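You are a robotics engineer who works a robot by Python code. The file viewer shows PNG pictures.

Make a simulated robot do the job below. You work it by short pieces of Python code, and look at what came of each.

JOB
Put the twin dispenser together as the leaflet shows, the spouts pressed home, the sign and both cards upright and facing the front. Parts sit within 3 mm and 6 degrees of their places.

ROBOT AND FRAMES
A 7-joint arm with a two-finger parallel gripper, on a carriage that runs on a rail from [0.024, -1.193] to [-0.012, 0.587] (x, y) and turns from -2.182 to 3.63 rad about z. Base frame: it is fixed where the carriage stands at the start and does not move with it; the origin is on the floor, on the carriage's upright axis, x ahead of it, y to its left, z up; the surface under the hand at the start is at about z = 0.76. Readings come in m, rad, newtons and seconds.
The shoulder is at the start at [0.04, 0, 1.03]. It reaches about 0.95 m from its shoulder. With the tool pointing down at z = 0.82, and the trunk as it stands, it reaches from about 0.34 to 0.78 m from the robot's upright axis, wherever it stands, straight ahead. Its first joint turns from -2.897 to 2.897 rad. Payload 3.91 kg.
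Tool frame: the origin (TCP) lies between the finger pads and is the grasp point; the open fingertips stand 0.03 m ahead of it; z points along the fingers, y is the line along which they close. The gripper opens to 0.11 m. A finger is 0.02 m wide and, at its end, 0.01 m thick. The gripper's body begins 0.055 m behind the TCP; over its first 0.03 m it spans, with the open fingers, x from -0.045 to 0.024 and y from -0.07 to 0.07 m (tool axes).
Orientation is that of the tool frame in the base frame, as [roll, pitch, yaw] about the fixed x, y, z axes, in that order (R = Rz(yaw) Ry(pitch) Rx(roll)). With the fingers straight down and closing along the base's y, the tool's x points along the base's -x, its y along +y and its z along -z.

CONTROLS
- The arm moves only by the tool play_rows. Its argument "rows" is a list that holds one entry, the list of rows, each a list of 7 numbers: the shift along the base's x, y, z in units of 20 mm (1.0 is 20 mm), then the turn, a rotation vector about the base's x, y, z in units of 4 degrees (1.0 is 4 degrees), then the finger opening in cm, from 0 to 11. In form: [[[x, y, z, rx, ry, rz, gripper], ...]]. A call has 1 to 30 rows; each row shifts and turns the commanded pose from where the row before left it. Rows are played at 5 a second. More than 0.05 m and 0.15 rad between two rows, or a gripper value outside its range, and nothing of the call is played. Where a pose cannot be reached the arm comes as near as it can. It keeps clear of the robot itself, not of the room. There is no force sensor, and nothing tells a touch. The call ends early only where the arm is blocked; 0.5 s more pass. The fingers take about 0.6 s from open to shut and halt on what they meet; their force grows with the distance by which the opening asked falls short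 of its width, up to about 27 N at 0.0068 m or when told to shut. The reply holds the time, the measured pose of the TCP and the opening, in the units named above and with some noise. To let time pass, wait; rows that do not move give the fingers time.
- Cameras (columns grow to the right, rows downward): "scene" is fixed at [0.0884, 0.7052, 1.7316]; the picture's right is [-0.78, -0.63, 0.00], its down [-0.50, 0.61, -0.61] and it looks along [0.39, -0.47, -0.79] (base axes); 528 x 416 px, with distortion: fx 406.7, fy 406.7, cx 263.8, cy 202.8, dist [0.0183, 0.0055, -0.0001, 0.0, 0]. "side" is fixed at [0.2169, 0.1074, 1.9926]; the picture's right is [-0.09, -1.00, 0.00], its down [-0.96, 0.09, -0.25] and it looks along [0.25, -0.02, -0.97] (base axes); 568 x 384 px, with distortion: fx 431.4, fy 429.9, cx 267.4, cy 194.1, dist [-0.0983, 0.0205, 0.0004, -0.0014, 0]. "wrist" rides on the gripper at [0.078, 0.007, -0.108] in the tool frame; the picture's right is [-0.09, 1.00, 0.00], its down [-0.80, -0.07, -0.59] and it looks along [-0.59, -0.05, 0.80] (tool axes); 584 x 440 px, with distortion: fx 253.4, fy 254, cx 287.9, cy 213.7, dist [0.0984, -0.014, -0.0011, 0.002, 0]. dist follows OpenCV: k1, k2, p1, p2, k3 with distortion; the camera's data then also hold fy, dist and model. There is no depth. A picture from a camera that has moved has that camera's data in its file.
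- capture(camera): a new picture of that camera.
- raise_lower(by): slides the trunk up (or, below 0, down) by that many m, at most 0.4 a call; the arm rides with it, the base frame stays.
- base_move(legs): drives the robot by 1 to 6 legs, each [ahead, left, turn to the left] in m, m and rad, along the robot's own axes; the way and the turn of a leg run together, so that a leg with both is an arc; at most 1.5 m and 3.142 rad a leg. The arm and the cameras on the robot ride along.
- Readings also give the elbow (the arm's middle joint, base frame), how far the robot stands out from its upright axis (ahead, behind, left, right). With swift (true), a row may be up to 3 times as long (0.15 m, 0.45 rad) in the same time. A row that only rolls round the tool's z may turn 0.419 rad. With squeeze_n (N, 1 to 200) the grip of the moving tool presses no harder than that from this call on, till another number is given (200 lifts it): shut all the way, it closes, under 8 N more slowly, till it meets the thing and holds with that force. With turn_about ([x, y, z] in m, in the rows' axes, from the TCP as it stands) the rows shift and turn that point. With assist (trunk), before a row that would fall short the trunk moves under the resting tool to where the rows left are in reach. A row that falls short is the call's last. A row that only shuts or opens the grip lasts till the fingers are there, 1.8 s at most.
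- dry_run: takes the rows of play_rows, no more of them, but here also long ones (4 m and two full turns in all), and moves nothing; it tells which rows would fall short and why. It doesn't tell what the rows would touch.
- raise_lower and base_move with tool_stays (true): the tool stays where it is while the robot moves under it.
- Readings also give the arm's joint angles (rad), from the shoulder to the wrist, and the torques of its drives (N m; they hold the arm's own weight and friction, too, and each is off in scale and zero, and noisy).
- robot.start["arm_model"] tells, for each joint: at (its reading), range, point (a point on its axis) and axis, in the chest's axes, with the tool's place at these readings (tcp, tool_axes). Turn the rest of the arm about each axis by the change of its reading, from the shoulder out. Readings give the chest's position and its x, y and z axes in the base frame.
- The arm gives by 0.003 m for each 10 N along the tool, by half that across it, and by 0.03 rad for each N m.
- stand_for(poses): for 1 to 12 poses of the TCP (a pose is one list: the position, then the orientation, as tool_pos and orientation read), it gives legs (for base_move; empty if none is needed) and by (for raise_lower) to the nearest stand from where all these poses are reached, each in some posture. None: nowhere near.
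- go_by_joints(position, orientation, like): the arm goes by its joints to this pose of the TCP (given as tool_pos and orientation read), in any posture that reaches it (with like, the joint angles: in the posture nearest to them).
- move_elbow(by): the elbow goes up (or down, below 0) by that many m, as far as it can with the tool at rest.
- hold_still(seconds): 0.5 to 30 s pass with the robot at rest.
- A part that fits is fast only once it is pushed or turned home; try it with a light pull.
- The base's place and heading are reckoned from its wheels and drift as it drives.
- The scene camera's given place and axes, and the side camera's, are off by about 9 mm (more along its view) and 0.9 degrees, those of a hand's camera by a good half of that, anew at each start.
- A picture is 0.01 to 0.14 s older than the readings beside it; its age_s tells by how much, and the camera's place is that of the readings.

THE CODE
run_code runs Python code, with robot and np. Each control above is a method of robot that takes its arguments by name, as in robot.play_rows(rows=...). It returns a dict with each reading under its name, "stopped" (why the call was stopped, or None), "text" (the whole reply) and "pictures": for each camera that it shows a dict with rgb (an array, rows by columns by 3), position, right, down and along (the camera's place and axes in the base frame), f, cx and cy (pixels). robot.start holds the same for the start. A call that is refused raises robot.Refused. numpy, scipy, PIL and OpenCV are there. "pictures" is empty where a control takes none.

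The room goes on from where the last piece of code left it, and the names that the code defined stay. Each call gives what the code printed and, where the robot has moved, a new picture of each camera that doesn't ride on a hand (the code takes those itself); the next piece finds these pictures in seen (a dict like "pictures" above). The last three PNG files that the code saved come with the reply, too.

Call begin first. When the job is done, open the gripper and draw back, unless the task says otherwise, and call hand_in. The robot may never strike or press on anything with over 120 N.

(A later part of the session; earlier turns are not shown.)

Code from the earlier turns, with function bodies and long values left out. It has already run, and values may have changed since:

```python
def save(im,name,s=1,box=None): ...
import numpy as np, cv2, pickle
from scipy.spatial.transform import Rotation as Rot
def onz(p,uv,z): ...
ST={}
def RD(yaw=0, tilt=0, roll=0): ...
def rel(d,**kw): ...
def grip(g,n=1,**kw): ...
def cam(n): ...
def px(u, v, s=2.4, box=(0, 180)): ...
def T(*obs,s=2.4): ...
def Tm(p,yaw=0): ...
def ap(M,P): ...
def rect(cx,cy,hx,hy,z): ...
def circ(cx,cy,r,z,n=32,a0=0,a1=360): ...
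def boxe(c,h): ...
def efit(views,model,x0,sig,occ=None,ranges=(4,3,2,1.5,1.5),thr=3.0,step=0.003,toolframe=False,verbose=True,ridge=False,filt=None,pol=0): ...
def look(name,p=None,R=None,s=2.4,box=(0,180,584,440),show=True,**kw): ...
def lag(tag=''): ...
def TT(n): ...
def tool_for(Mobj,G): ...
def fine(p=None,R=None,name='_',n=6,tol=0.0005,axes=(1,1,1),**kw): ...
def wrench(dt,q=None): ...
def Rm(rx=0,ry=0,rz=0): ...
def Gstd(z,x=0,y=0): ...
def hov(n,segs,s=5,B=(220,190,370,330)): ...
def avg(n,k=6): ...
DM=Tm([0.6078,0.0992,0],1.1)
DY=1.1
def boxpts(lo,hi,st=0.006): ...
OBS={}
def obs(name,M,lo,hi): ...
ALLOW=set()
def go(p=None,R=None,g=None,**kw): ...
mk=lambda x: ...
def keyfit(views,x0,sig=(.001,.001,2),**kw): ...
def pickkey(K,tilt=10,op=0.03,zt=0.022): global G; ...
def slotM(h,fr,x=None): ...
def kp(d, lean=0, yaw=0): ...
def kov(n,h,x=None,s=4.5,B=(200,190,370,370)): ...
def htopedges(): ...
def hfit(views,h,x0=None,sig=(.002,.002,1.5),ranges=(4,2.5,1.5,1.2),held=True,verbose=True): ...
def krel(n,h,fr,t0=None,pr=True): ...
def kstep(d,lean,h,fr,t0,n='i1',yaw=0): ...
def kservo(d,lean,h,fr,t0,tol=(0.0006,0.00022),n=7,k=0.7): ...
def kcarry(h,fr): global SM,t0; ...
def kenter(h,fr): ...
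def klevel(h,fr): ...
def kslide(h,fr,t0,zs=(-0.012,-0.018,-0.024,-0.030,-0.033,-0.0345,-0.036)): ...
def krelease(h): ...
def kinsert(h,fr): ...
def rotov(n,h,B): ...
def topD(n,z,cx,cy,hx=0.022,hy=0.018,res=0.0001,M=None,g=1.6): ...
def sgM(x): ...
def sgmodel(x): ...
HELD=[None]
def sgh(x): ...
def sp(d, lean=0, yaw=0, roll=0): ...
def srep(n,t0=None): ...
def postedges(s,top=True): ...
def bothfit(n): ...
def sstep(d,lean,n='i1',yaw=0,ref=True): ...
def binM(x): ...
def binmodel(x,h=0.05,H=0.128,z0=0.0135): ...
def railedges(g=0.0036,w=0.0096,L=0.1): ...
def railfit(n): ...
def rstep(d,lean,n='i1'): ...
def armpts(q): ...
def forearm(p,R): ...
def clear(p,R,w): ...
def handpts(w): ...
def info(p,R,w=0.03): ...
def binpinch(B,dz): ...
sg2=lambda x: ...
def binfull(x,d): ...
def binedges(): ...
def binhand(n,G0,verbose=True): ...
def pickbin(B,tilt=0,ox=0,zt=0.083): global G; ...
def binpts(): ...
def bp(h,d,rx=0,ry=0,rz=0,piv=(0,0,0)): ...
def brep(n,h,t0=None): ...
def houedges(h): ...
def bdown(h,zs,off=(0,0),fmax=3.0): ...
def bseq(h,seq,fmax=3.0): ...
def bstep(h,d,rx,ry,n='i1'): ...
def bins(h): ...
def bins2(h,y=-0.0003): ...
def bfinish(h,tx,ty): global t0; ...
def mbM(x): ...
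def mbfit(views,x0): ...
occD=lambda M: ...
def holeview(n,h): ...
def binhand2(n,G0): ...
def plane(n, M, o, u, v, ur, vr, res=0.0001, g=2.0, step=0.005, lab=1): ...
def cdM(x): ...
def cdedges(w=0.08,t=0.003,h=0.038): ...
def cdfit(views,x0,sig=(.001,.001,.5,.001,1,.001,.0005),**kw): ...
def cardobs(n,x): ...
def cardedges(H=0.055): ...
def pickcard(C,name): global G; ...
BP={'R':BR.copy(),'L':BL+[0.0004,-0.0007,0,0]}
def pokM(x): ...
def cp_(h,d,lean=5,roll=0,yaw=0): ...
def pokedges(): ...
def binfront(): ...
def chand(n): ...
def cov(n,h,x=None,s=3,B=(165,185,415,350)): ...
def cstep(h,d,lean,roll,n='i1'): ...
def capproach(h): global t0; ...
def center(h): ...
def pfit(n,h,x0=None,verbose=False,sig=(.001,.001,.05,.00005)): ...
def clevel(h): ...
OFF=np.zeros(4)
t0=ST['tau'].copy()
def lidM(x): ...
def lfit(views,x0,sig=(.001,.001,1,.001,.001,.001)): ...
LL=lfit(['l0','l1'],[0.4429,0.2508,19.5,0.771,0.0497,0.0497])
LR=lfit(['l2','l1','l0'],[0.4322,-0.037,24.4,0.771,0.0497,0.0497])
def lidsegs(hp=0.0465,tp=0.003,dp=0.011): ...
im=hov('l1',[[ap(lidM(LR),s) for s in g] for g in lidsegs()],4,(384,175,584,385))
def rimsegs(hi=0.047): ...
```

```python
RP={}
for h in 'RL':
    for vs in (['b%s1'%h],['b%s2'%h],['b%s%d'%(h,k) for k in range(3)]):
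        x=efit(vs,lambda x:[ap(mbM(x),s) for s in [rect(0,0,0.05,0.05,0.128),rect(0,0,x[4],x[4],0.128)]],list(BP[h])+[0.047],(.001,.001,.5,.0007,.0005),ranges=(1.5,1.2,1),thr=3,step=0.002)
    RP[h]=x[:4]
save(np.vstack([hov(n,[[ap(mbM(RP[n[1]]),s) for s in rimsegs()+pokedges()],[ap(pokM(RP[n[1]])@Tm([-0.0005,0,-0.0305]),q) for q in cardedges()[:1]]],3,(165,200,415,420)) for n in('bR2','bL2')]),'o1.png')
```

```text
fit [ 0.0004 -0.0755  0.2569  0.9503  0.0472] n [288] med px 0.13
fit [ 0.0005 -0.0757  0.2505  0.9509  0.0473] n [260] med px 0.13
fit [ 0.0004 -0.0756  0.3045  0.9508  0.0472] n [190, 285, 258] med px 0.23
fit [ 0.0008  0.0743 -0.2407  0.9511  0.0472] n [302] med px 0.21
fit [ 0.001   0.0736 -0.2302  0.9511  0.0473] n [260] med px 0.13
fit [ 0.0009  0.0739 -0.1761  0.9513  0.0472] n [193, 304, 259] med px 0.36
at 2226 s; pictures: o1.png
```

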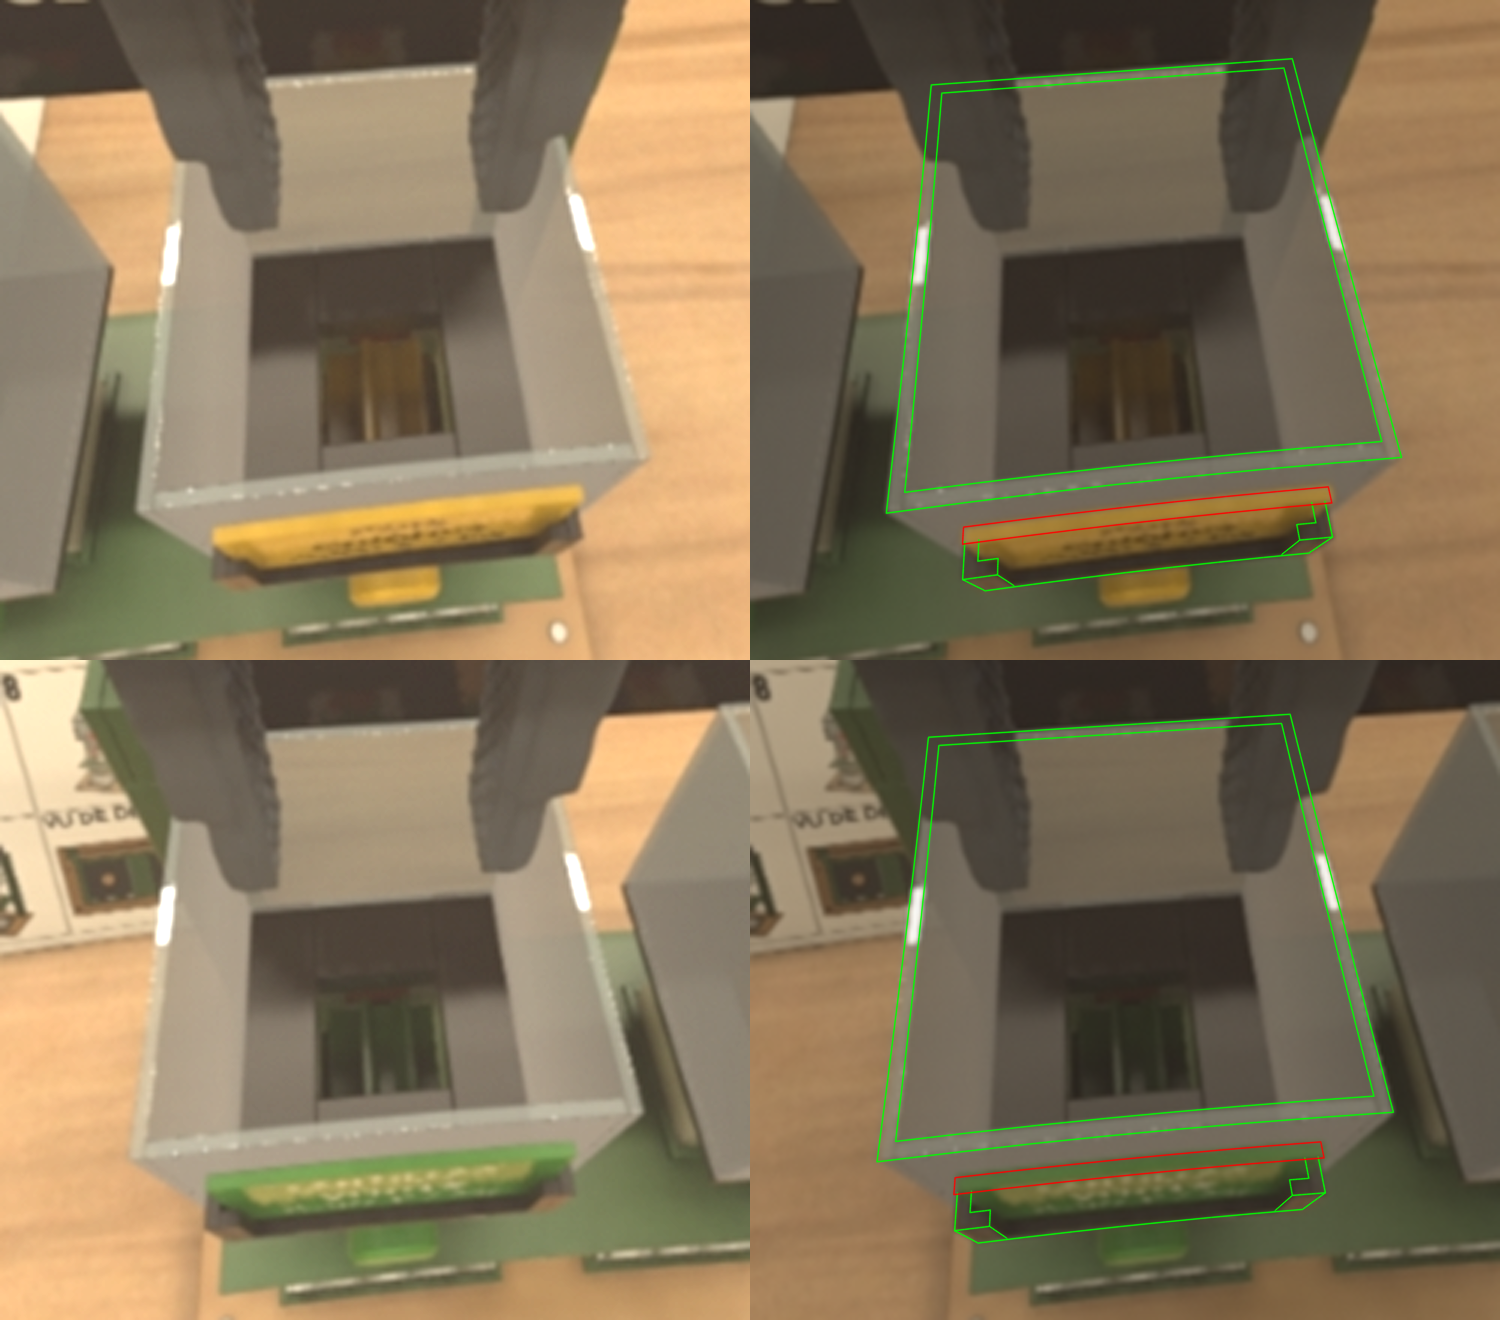

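```python
def lidhand(n,x0=(0,0,0,0.035,0,0),sig=(.002,.002,2,.002,1,1),verbose=True):
    # lid (plate top) in the tool frame: x,y,yaw,z,rx,ry
    M=lambda x:Gstd(x[3],x[0],x[1])@Rm(x[4],x[5],x[2])
    x=efit([n],lambda x:[ap(M(x),rect(0,0,0.0499,0.0499,0))],x0,sig,occ=lambda x:[(M(x)@Tm([0,0,0.011]),(0.016,0.016,0.012))],toolframe=True,ranges=(3,2,1.5,1),thr=4,step=0.002,verbose=verbose)
    return M(x),x
def lidapproach(L,name):
    R=RD(L[2])
    go([L[0],L[1],0.90],R,g=0.045,quiet=True,v=0.025)
    ALLOW.add('f:'+name)
    fine([L[0],L[1],0.835],R,'g1',n=3,v=0.015,tol=0.0006);avg('g1',3)
    L=lfit(['g1'],[L[0],L[1],L[2],0.7715,0.0499,0.0499],(.001,.001,1,.0005,.0001,.0001))
    fine([L[0],L[1],0.8065],RD(L[2]),'g2',n=2,v=0.006,tol=0.0006);avg('g2',3)
    L=lfit(['g2'],L,(.001,.001,1,.0005,.0001,.0001))
    m=np.linalg.inv(TT('g2'))@lidM(L);print('lid in tool',(m[:3,3]*1000).round(2))
    save(hov('g2',[[ap(lidM(L),s) for s in g] for g in lidsegs()],3,(165,185,415,400)),'o1.png');return L
go([0.44,0.22,1.17],RD(1),quiet=True,v=0.03)
go([0.435,0.25,0.98],RD(10),quiet=True,v=0.03)
LL=lidapproach(LL,'lidL');print(ST['q'].round(2))
```

```text
fine g1 [0.4432 0.2512 0.8347] off mm [-0.2 -0.2 -0.3] deg [-0.08  0.03  0.28] it 2 w 0.0448
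fit [ 0.4428  0.251  18.9934  0.7713  0.0496  0.05  ] n [156] med px 0.09
fine g2 [0.443  0.2506 0.807 ] off mm [ 0.1 -0.4  0.5] deg [-0.19 -0.05 -0.2 ] it 1 w 0.0448
fit [ 0.4427  0.2505 19.0532  0.7723  0.0502  0.05  ] n [145] med px 0.08
lid in tool [ 0.25  0.15 34.72]
[-0.66  0.98  0.12  1.67 -0.21  0.51  0.57]
at 2238 s; pictures: scene, side, o1.png
```

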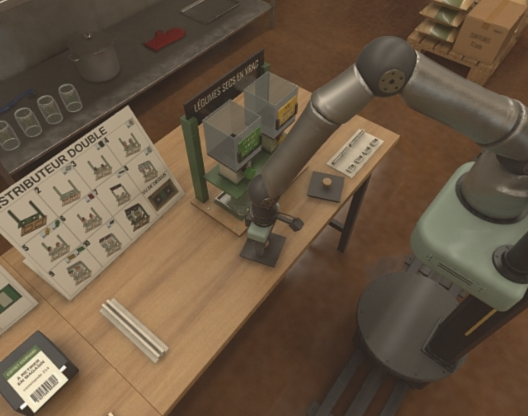

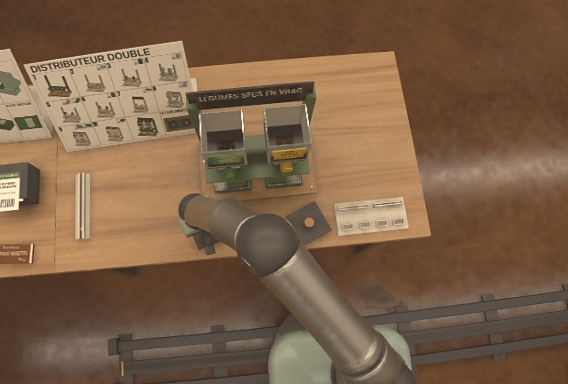

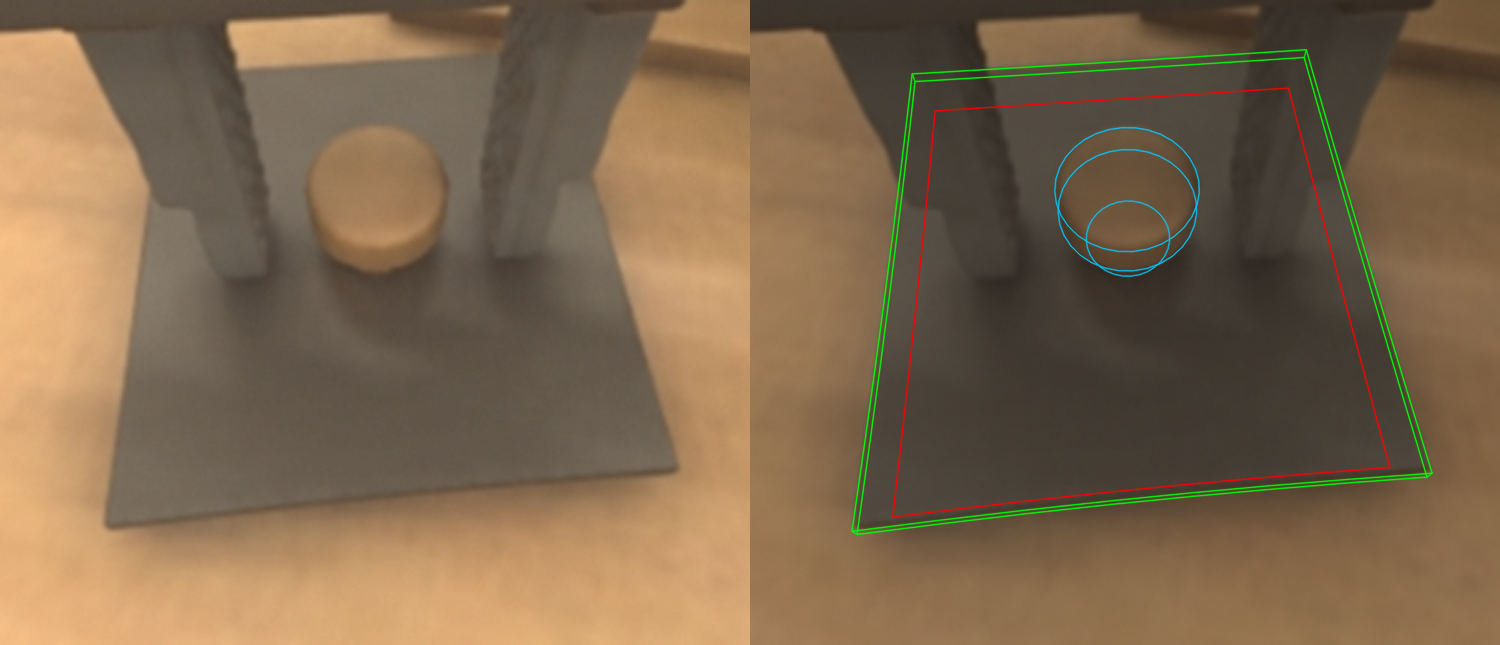

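```python
def lidsil(h=0.05):
    return [np.array([(-h,h,-0.0004),(h,h,-0.0004),(h,-h,-0.0004),(-h,-h,-0.0004)]),np.array([(-h,-h,-0.0026),(-h,h,-0.0026)])]
def lidhand(n,x0=(0,0,0,0.035,0,0),sig=(.002,.002,2,.001,.5,.5),verbose=True):
    M=lambda x:Gstd(x[3],x[0],x[1])@Rm(x[4],x[5],x[2])
    x=efit([n],lambda x:[ap(M(x),s) for s in lidsil()],x0,sig,occ=lambda x:[(M(x)@Tm([0,0,0.011]),(0.016,0.016,0.012))],toolframe=True,ranges=(3,2,1.5,1),thr=6,step=0.002,verbose=verbose)
    return M(x),x
lidhand('g2')
grip(0.0,1,squeeze_n=22);look('g3',show=False);avg('g3',3);lag()
lidhand('g3')
OBS.pop('lidL');ALLOW.clear()
rel([0,0,0.015],v=0.005,quiet=True);rel([-0.01,0,0.035],v=0.012,quiet=True);look('g4',show=False);avg('g4',5)
G,gx=lidhand('g4')
save(np.vstack([hov(n,[[ap(TT(n)@G,s) for s in lidsil()]],3,(165,185,415,375)) for n in('g3','g4')]),'o1.png')
```

```text
fit [-0.      0.0002  0.2222  0.0344  0.0174 -0.0929] n [144] med px 0.08
grip -> 0.0268
 at [0.4428 0.2508 0.807 ] off mm [-0.  -0.2  0.5] deg [-0.2  -0.05 -0.2 ] w 0.0264 tau [ -0.29 -22.53   0.97  -4.45   0.04   0.03   0.02]
fit [-0.      0.0003  0.1831  0.0342 -0.1608 -0.048 ] n [165] med px 0.08
fit [-0.0001  0.0002  0.2261  0.0344 -0.1405  0.0001] n [164] med px 0.05
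at 2242 s; pictures: scene, side, o1.png
```

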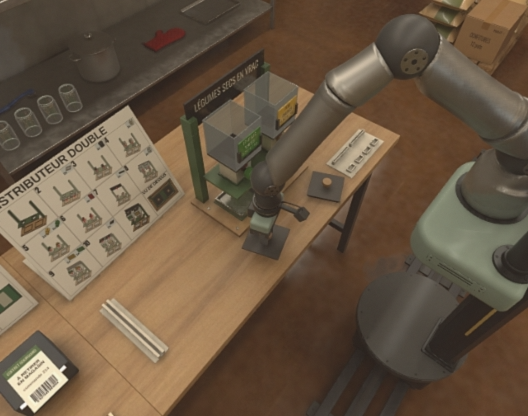

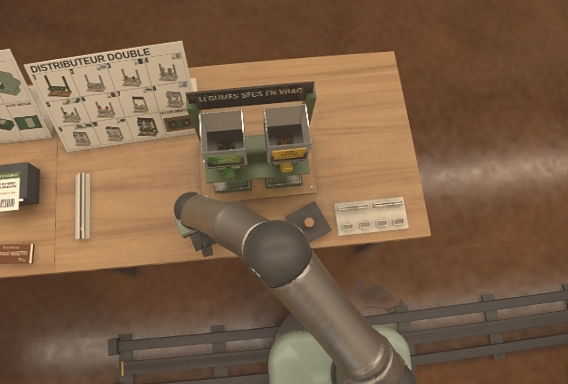

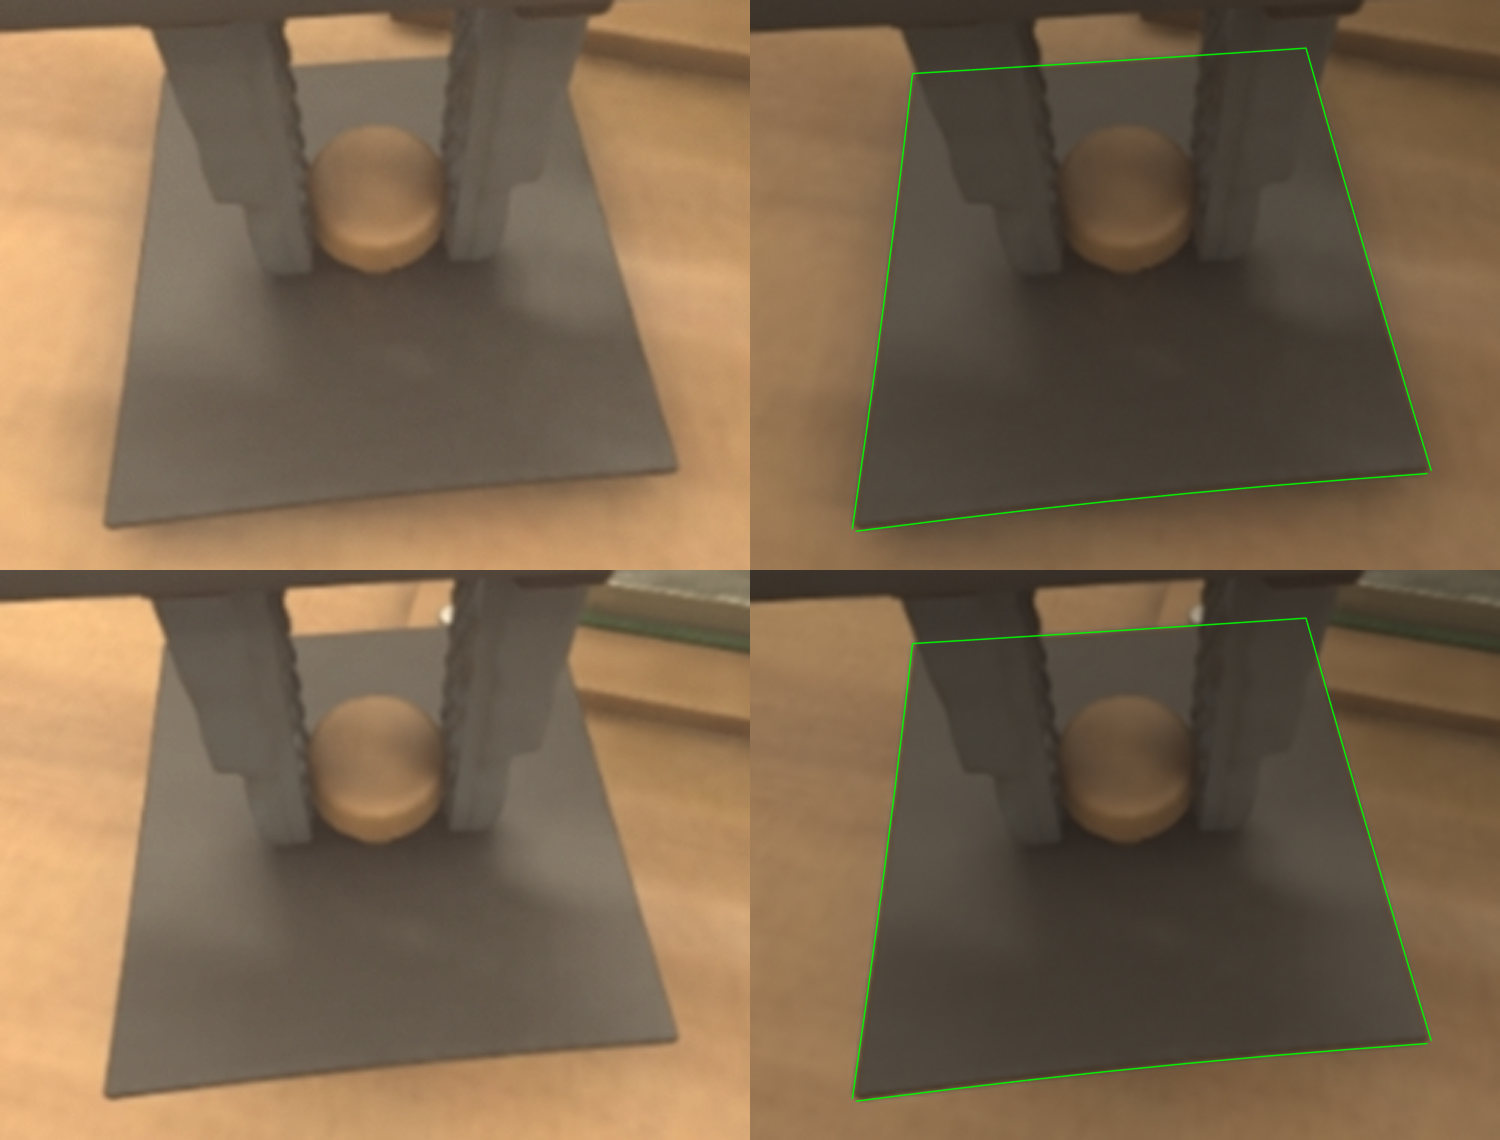

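```python
HELD[0]=ap(G,boxpts([-0.05,-0.05,-0.011],[0.05,0.05,0],0.008))
def rimM(x): return mbM(x)@Tm([0,0,0.128])
PV=np.array([0.0463,-0.0463,-0.011])
def lp_(h,d,t=0,yaw=0): return tool_for(rimM(RP[h])@Tm([0,0,0.011])@Tm(np.array(d,float)+PV)@Rm(0,0,yaw)@Rm(t,t,0)@Tm(-PV),G)
# calibrate card top in bin frame from the close reference views
CT={}
for h in 'RL':
    n='b%s2'%h
    xb=efit([n],lambda x:[ap(mbM(x),s) for s in [rect(0,0,0.05,0.05,0.128),rect(0,0,0.0472,0.0472,0.128)]],list(RP[h][:3])+[0.9511],(.001,.001,.5,.00005),ranges=(1.5,1.2,1),thr=3,step=0.002)
    RP[h]=np.r_[(xb[:3]+RP[h][:3])/2,0.9511]
    ct=lambda y:[np.array([(y[0]-y[3],y[1]+0.04,0.1035),(y[0]+y[2],y[1]+0.04,0.1035),(y[0]-y[2],y[1]-0.04,0.1035),(y[0]-y[3],y[1]-0.04,0.1035)])]
    y=efit([n],lambda y:[ap(mbM(xb),s) for s in ct(y)],[-0.0505,0,0,0.003],(.001,.001,.0003,.00001),ranges=(2,1.5,1),thr=4,step=0.001)
    CT[h]=ct(y)
def trk(h): return CT[h]+[rect(0,0,0.05,0.05,0.128),np.array([(-0.05,0.05,0.128),(-0.05,0.05,0.095)]),np.array([(-0.05,-0.05,0.128),(-0.05,-0.05,0.095)])]+[pokedges()[-1]]
def bfit(n,h,Gl,verbose=False):
    return efit([n],lambda x:[ap(mbM(x),s) for s in trk(h)],RP[h],(.001,.001,.3,.00005),occ=lambda x:[(TT(n)@Gl@Tm([0,0,-0.0015]),(0.0515,0.0515,0.003))],ranges=(2,1.5,1),thr=3,step=0.0012,verbose=verbose)
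for h in 'RL': print(h,RP[h],bfit('b%s2'%h,h,Tm([0,0,-1])))
PC=np.array([(0.0463,-0.0463,-0.011),(0.0463,0.0463,-0.011),(-0.0463,-0.0463,-0.011),(-0.0463,0.0463,-0.011)])
def lstep(h,d,t,n='i1',v=0.003):
    look(n,*lp_(h,np.array(d)+OFF[:3],t,OFF[3]),show=False,v=v,w=0.03);avg(n,2)
    Gl,g=lidhand(n,gx,(.0005,.0005,.5,.0002,.3,.3),verbose=False)
    x=bfit(n,h,Gl);m=np.linalg.inv(rimM(x))@TT(n)@Gl;c=ap(m,PC)-PC*[1,1,0];W=wrench(ST['tau']-t0);e=Rot.from_matrix(m[:3,:3]).as_euler('xyz',degrees=True)
    print('xy',(c[:,:2].mean(0)*1000).round(1),'z',(c[:,2]*1000).round(1),e.round(2),'bin',((x-RP[h])[:3]*[1000,1000,1]).round(2),'inhand',((g-gx)*[1e3,1e3,1,1e3,1,1]).round(1),'W',W[:3].round(1));return c,W,x,e
def lov(n,h,x): return hov(n,[[ap(mbM(x),q) for q in trk(h)],[ap(TT(n)@G,q) for q in lidsil()]],3,(165,185,415,415))
go([0.43,0.24,0.95],RD(1),quiet=True,v=0.02,w=0.06)
go([0.44,0.20,1.17],RD(1),quiet=True,v=0.025)
go(*lp_('L',[0,0,0.035],0),quiet=True,v=0.02)
OFF=np.zeros(4);t0=ST['tau'].copy()
c,W,x,e=lstep('L',[0,0,0.014],2.5,v=0.006)
save(lov('i1','L',x),'o1.png')
```

```text
fit [ 0.0004 -0.0757  0.2655  0.9511] n [259] med px 0.13
fit [-0.0505 -0.0002 -0.0003  0.003 ] n [84] med px 0.08
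fit [ 0.001   0.0736 -0.2362  0.9511] n [263] med px 0.13
fit [-0.0502 -0.0002  0.0002  0.003 ] n [84] med px 0.12
R [ 0.0004 -0.0757  0.285   0.9511] [ 0.0004 -0.0757  0.2367  0.9511]
L [ 0.001   0.0738 -0.2061  0.9511] [ 0.0011  0.0736 -0.2906  0.9511]
xy [1.1 1.9] z [14.3 18.1 17.5 21.3] [2.32 1.98 0.02] bin [ 0.27  0.7  -0.11] inhand [-0.   0.  -0.1  0.1 -0.1 -0.3] W [ 1.  -0.  -0.7]
at 2250 s; pictures: scene, side, o1.png
```

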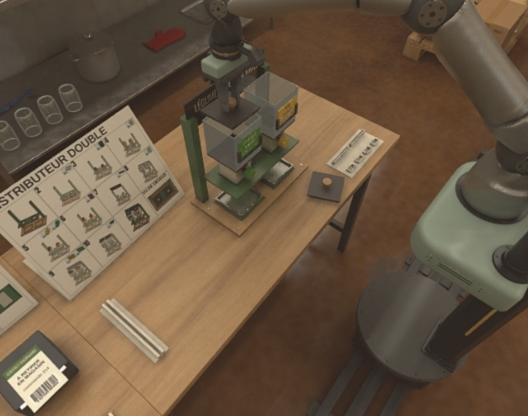

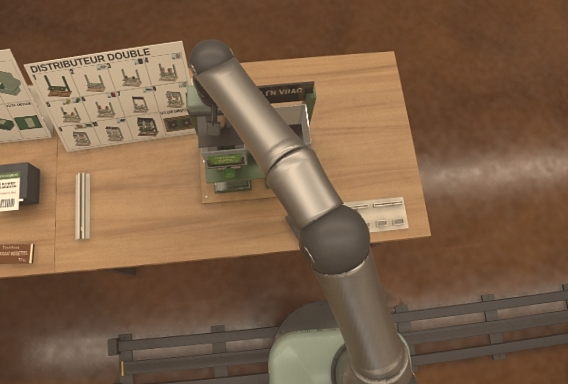

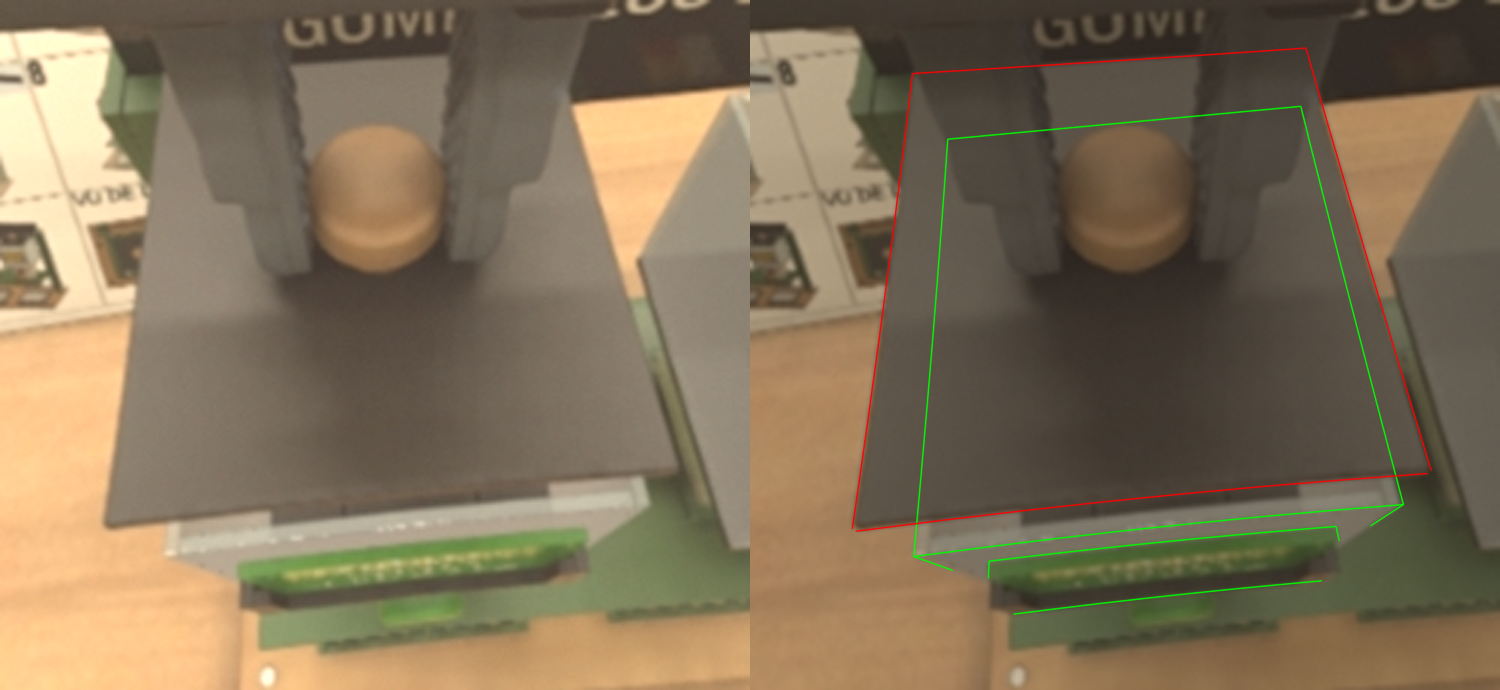

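```python
ALLOW.update({'h:binL','f:binL'})
def lservo(h,zs,tgt=(-0.0006,0.0006),t=2.5):
    global t0
    for z in zs:
        d=[tgt[0],tgt[1],z]
        c,W,x,e=lstep(h,d,t);er=np.r_[np.array(tgt)-c[:,:2].mean(0),z-c[0,2]]
        OFF[:3]+=np.clip(0.5*er,-0.0008,0.0008)*(np.abs(er)>0.0004)
        if abs(e[2])>0.3: OFF[3]-=0.5*e[2]
    t0=ST['tau'].copy()
    return c,W,x,e
OFF[:2]=[-0.0005,-0.0009]
c,W,x,e=lservo('L',[0.010,0.007,0.005,0.0035,0.002]);print(OFF)
save(lov('i1','L',x),'o1.png')
```

```text
xy [-0.4  0.5] z [11.1 14.7 12.3 15.8] [2.22 0.7  0.04] bin [ 0.06 -0.05 -0.11] inhand [ 1.3  0.1 -0.1 -0.1 -0.3 -1.5] W [ 0.2  0.1 -1.3]
xy [-0.1  0.7] z [ 6.6 10.8  8.9 13.1] [ 2.57  1.42 -0.09] bin [-0.41  0.78 -0.15] inhand [ 0.7 -0.1 -0.3 -0.   0.  -0.9] W [-0.5 -0.4 -1.4]
xy [-0.6  0.5] z [ 4.9  8.8  8.2 12.1] [2.41 2.04 0.03] bin [-0.16  0.84 -0.08] inhand [-0.1  0.  -0.1  0.1 -0.1 -0.2] W [ 0.4  0.3 -1. ]
xy [-0.5  0.6] z [2.7 6.4 6.1 9.8] [2.29 2.16 0.07] bin [ 0.3   0.57 -0.15] inhand [-0.1  0.  -0.1  0.1 -0.2 -0.1] W [ 0.1  0.  -0.8]
xy [-0.5  0.6] z [2.  5.8 5.3 9.1] [2.35 2.07 0.06] bin [-0.18  0.86 -0.15] inhand [-0.1  0.  -0.1  0.1 -0.2 -0.1] W [ 0.5  0.1 -0.9]
[-0.0008 -0.0009 -0.0001  0.    ]
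at 2256 s; pictures: scene, side, o1.png
```

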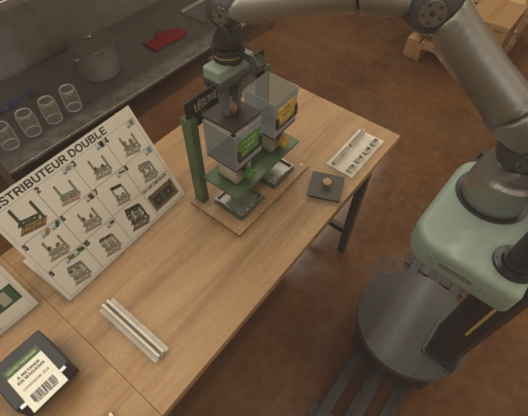

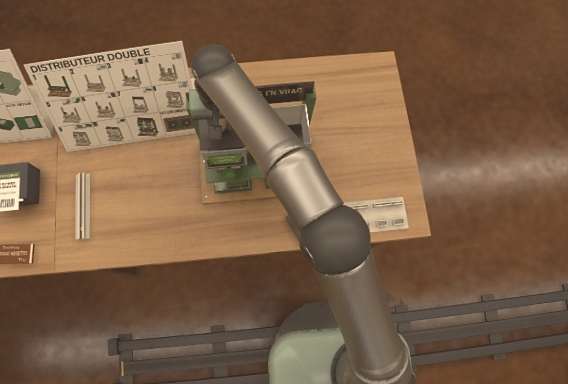

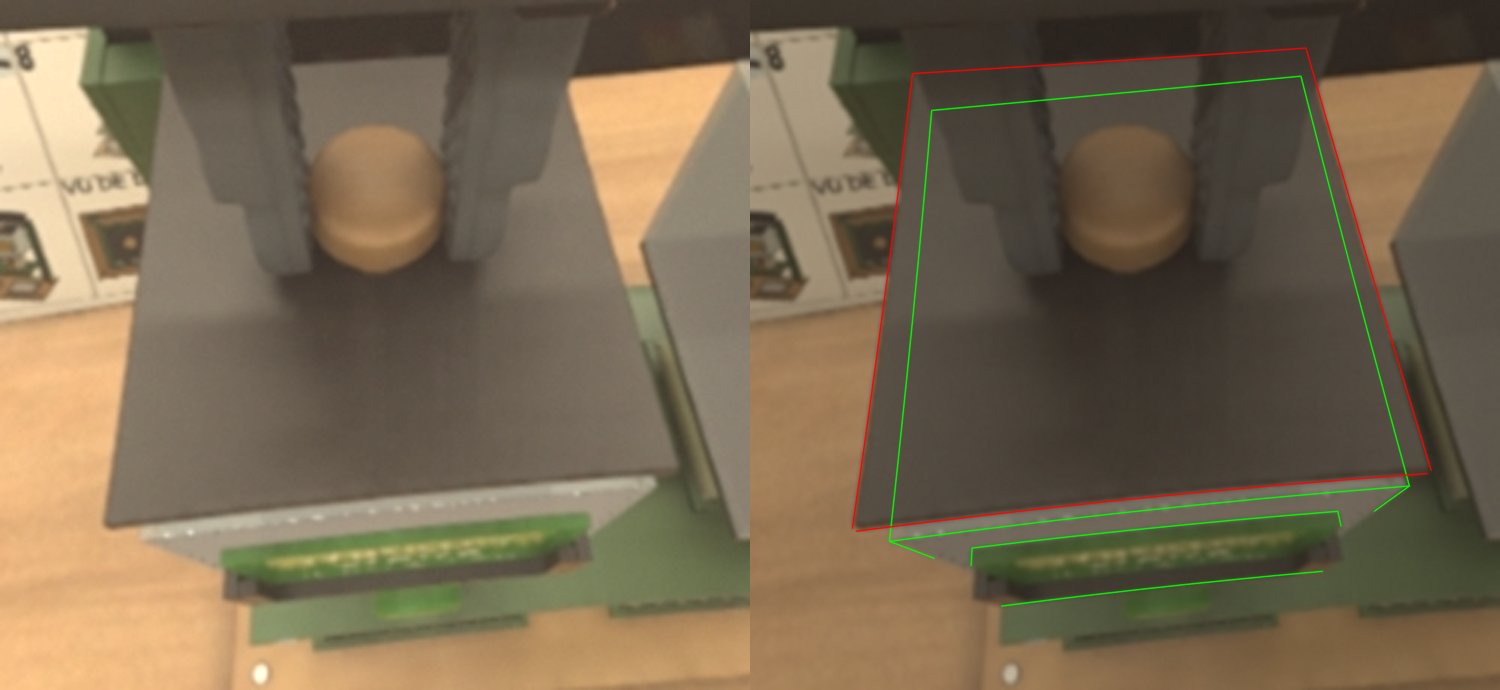

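```python
def lenter(h,steps):
    for d,t in steps:
        c,W,x,e=lstep(h,d,t)
        if W[2]>2.5 or c[0,2]-d[2]>0.002: print('contact');save(lov('i1',h,x),'o1.png');return False
    save(lov('i1',h,x),'o1.png');return True
ok=lenter('L',[([-0.0006,0.0006,0],2.5),([-0.0006,0.0006,-0.002],2.5),([-0.0002,0.0002,-0.0025],2.5),([0,0,-0.0025],2.3)]);print(ok)
```

```text
xy [-0.5  0.6] z [-0.   3.6  3.4  7. ] [2.21 2.12 0.09] bin [-0.14  0.52 -0.17] inhand [-0.1  0.  -0.1  0.2 -0.2 -0.2] W [-1.3 -0.8 -0.3]
xy [ 0.2 -0.1] z [-1.9  1.7  1.3  4.9] [2.22 2.02 0.11] bin [ 0.09  0.57 -0.15] inhand [-0.1  0.  -0.1  0.1 -0.2 -0.2] W [ 0.8  0.2 -0.2]
xy [ 0.6 -0.4] z [-2.5  1.2  1.   4.7] [ 2.33  2.17 -0.09] bin [ 0.52 -0.18  0.05] inhand [-0.   0.  -0.1  0.1 -0.2 -0.1] W [0.4 1.1 0.5]
xy [ 0.5 -0.3] z [-2.6  1.   0.9  4.5] [ 2.22  2.16 -0.11] bin [0.28 0.23 0.02] inhand [-0.1  0.1 -0.1  0.2 -0.3 -0.1] W [2.1 1.3 0.9]
True
at 2260 s; pictures: scene, side, o1.png
```

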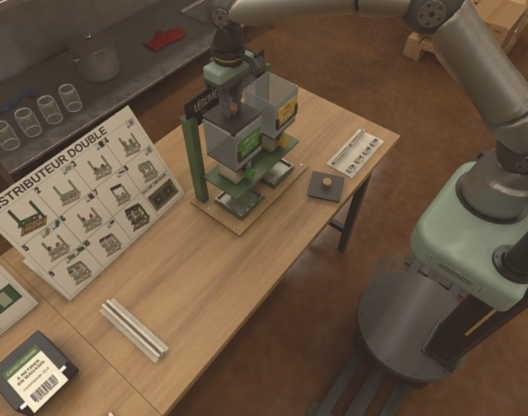

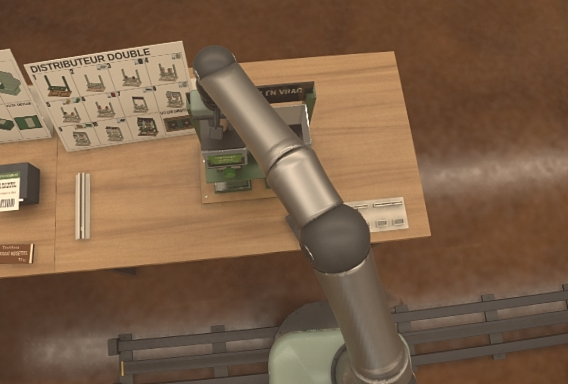

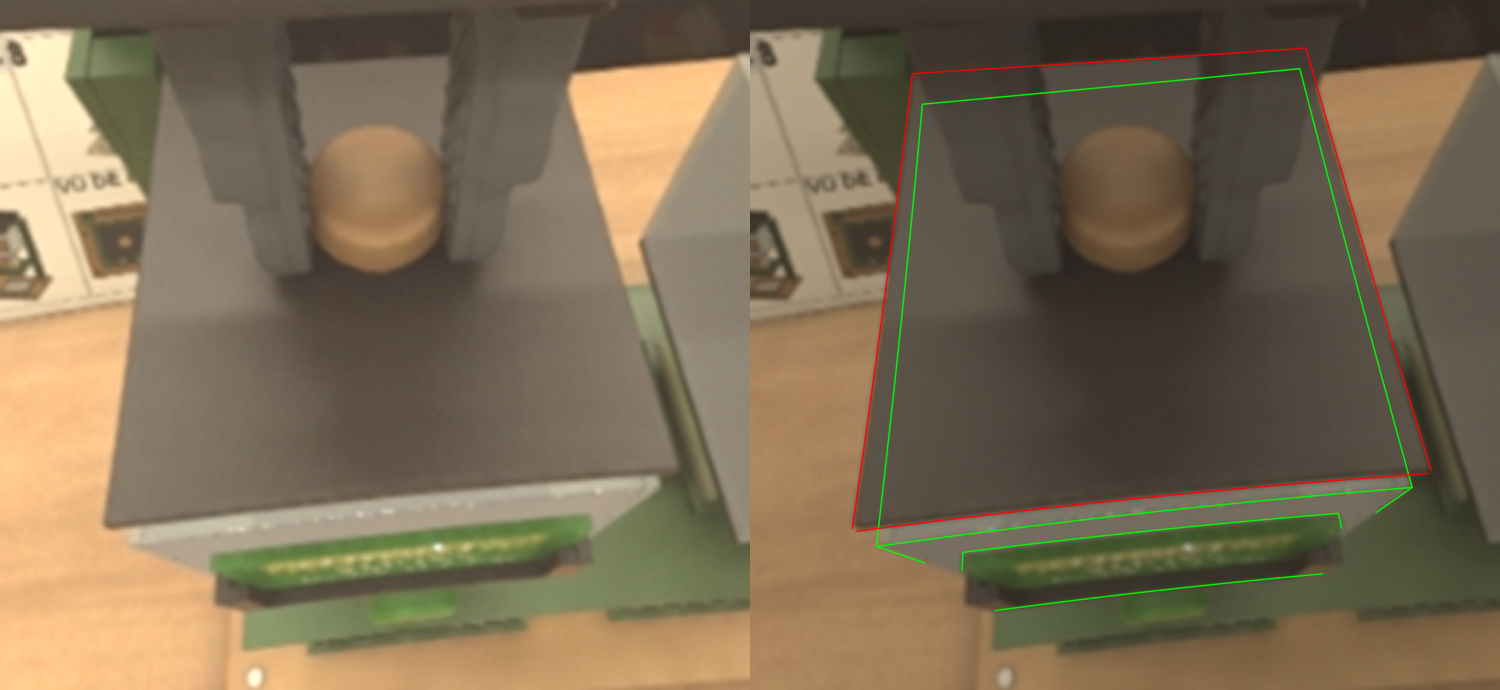

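```python
OFF[:2]+=[-0.0002,0.0001]
ok=lenter('L',[([0,0,-0.0028],1.7),([0,0,-0.003],1.1),([0,0,-0.0035],0.5),([0,0,-0.0045],0),([0,0,-0.006],0)]);print(ok)
```

```text
xy [ 0.3 -0.2] z [-3.4 -1.1 -1.   1.4] [ 1.44  1.53 -0.15] bin [0.14 0.26 0.04] inhand [-0.1  0.1 -0.1  0.2 -0.3 -0.1] W [-0.8  0.5 -0.3]
xy [-0.3 -0.3] z [-2.2 -1.2 -0.6  0.4] [ 0.62  1.01 -0.33] bin [-0.06 -0.57 -0.05] inhand [-0.1  0.1 -0.1  0.2 -0.6 -0.1] W [-0.5  0.2  0.3]
xy [ 0.1 -0.3] z [-3.4 -2.9 -2.2 -1.8] [ 0.28  0.69 -0.22] bin [-0.47 -0.14 -0.11] inhand [-0.1  0.  -0.1  0.1 -0.3 -0. ] W [-0.9  0.5  0.4]
xy [ 0.3 -0.4] z [-4.6 -5.1 -4.5 -5. ] [-0.28  0.08 -0.27] bin [-0.31 -0.29  0.03] inhand [-0.1  0.  -0.1  0.1 -0.3 -0. ] W [-1.2  0.1 -0.2]
xy [ 0.4 -0.4] z [-6.2 -6.7 -6.2 -6.7] [-0.32  0.03 -0.26] bin [0.23 0.   0.04] inhand [-0.1  0.  -0.1  0.2 -0.3 -0. ] W [0.5 1.8 0.8]
True
at 2265 s; pictures: scene, side, o1.png
```

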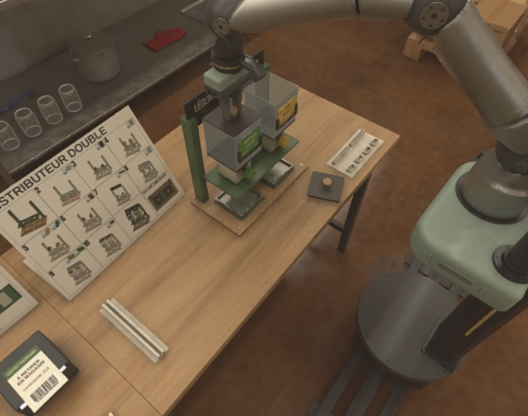

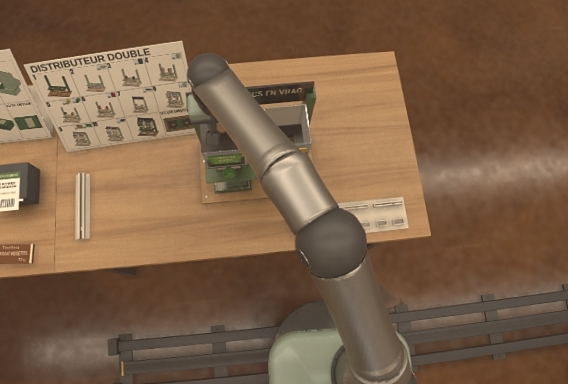

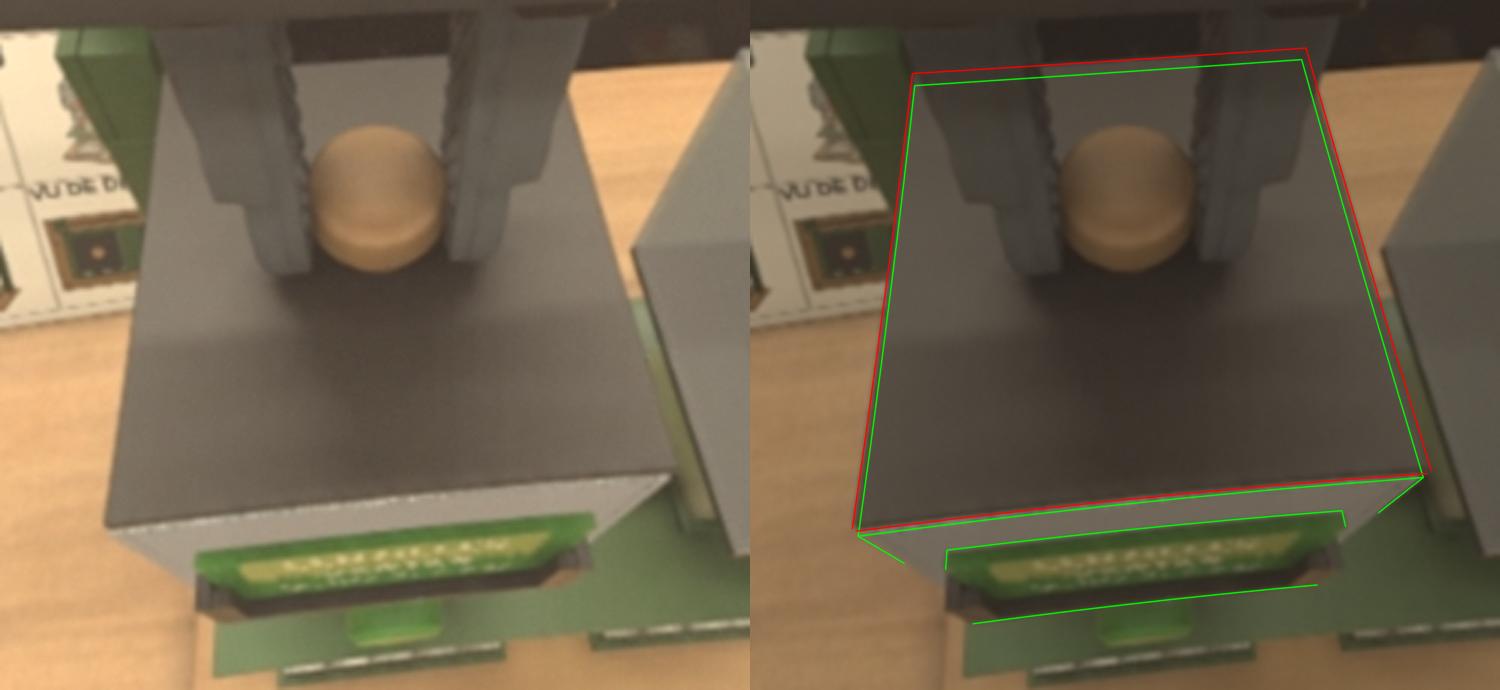

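```python
def lseat(h):
    global t0
    t0=ST['tau'].copy()
    for z in(-0.007,-0.008,-0.009,-0.010):
        c,W,x,e=lstep(h,[0,0,z],0)
        if W[2]>1.5: break
    grip(0.045,2);HELD[0]=None
    look('r1',show=False);avg('r1',3)
    Gl,g=lidhand('r1',gx,(.001,.001,.5,.001,.3,.3));x=bfit('r1',h,Gl,True)
    m=np.linalg.inv(rimM(x))@TT('r1')@Gl;print('lid on rim',(m[:3,3]*1000).round(1),Rot.from_matrix(m[:3,:3]).as_euler('xyz',degrees=True).round(2))
    rel([0,0,0.025],v=0.008,quiet=True);rel([0,0,0.03],v=0.02,quiet=True);ALLOW.clear()
    obs('lidOn'+h,rimM(RP[h]),(-0.051,-0.051,0),(0.051,0.051,0.004));obs('knob'+h,rimM(RP[h]),(-0.015,-0.015,0),(0.015,0.015,0.025))
    look('r2',show=False);avg('r2',3)
    save(hov('r2',[[ap(rimM(RP[h])@Tm([0,0,0.003]),q) for q in lidsil()]],3,(165,200,415,415)),'o1.png')
lseat('L')
```

```text
xy [-0.1 -0.4] z [-6.9 -7.5 -7.1 -7.6] [-0.33 -0.12 -0.28] bin [ 0.01 -0.24 -0.03] inhand [-0.  -0.  -0.1  0.1 -0.3 -0.2] W [-1.1 -1.2 -0. ]
xy [-0.1 -0.3] z [-6.7 -7.5 -7.  -7.8] [-0.48 -0.22 -0.34] bin [0.16 0.62 0.01] inhand [-0.   0.  -0.1  0.2 -0.3 -0.2] W [ 0.3 -1.4  3.9]
grip -> 0.0443
fit [-0.0005  0.0003  0.1883  0.0326 -0.0845 -0.2271] n [140] med px 0.11
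fit [ 0.0013  0.0741 -0.1726  0.9509] n [190] med px 0.48
lid on rim [-0.  -0.3  3.6] [-0.08 -0.26 -0.27]
at 2271 s; pictures: scene, side, o1.png
```

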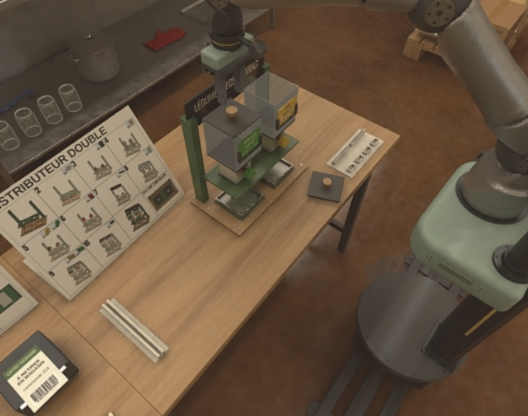

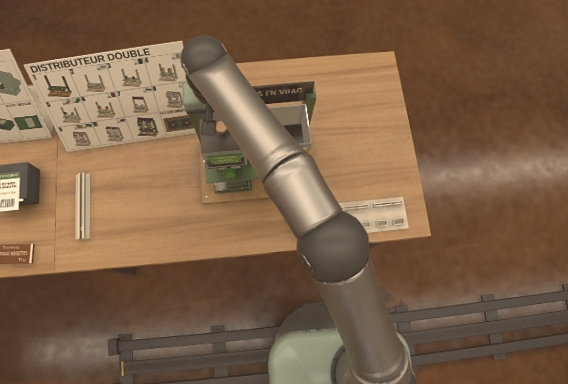

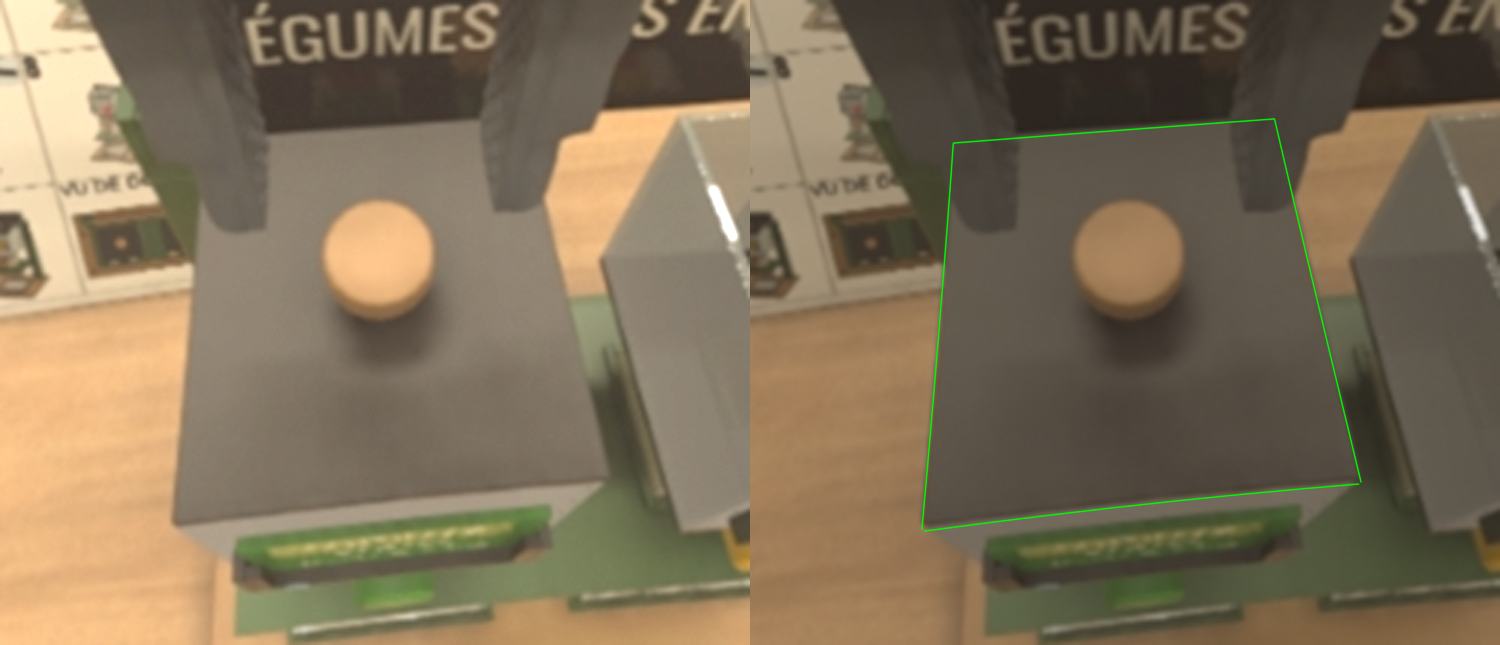

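```python
go([0.44,0.10,1.17],RD(1),quiet=True,v=0.03)
go([0.43,-0.035,0.98],RD(12),quiet=True,v=0.03)
obs('lidR',Tm([LR[0],LR[1],0],LR[2]),(-0.052,-0.052,0.76),(0.052,0.052,0.793))
LR=lidapproach(LR,'lidR');print(ST['q'].round(2))
lidhand('g2')
```

```text
fine g1 [ 0.4325 -0.0369  0.8348] off mm [ 0.7 -0.2 -0.2] deg [0.07 0.18 0.23] it 2 w 0.0443
fit [ 0.4315 -0.0368 24.6519  0.7725  0.05    0.0499] n [145] med px 0.1
fine g2 [ 0.4322 -0.037   0.8057] off mm [ 0.7 -0.2 -0.8] deg [ 0.03  0.07 -0.13] it 1 w 0.0443
fit [ 0.4322 -0.0362 24.4202  0.7724  0.05    0.0498] n [145] med px 0.08
lid in tool [-0.32  0.66 33.21]
[-0.18  0.82  0.02  2.16 -0.1   0.16 -0.15]
fit [-0.0008  0.0006 -0.0708  0.0334  0.1423 -0.1077] n [149] med px 0.06
at 2285 s; pictures: scene, side, o1.png
```

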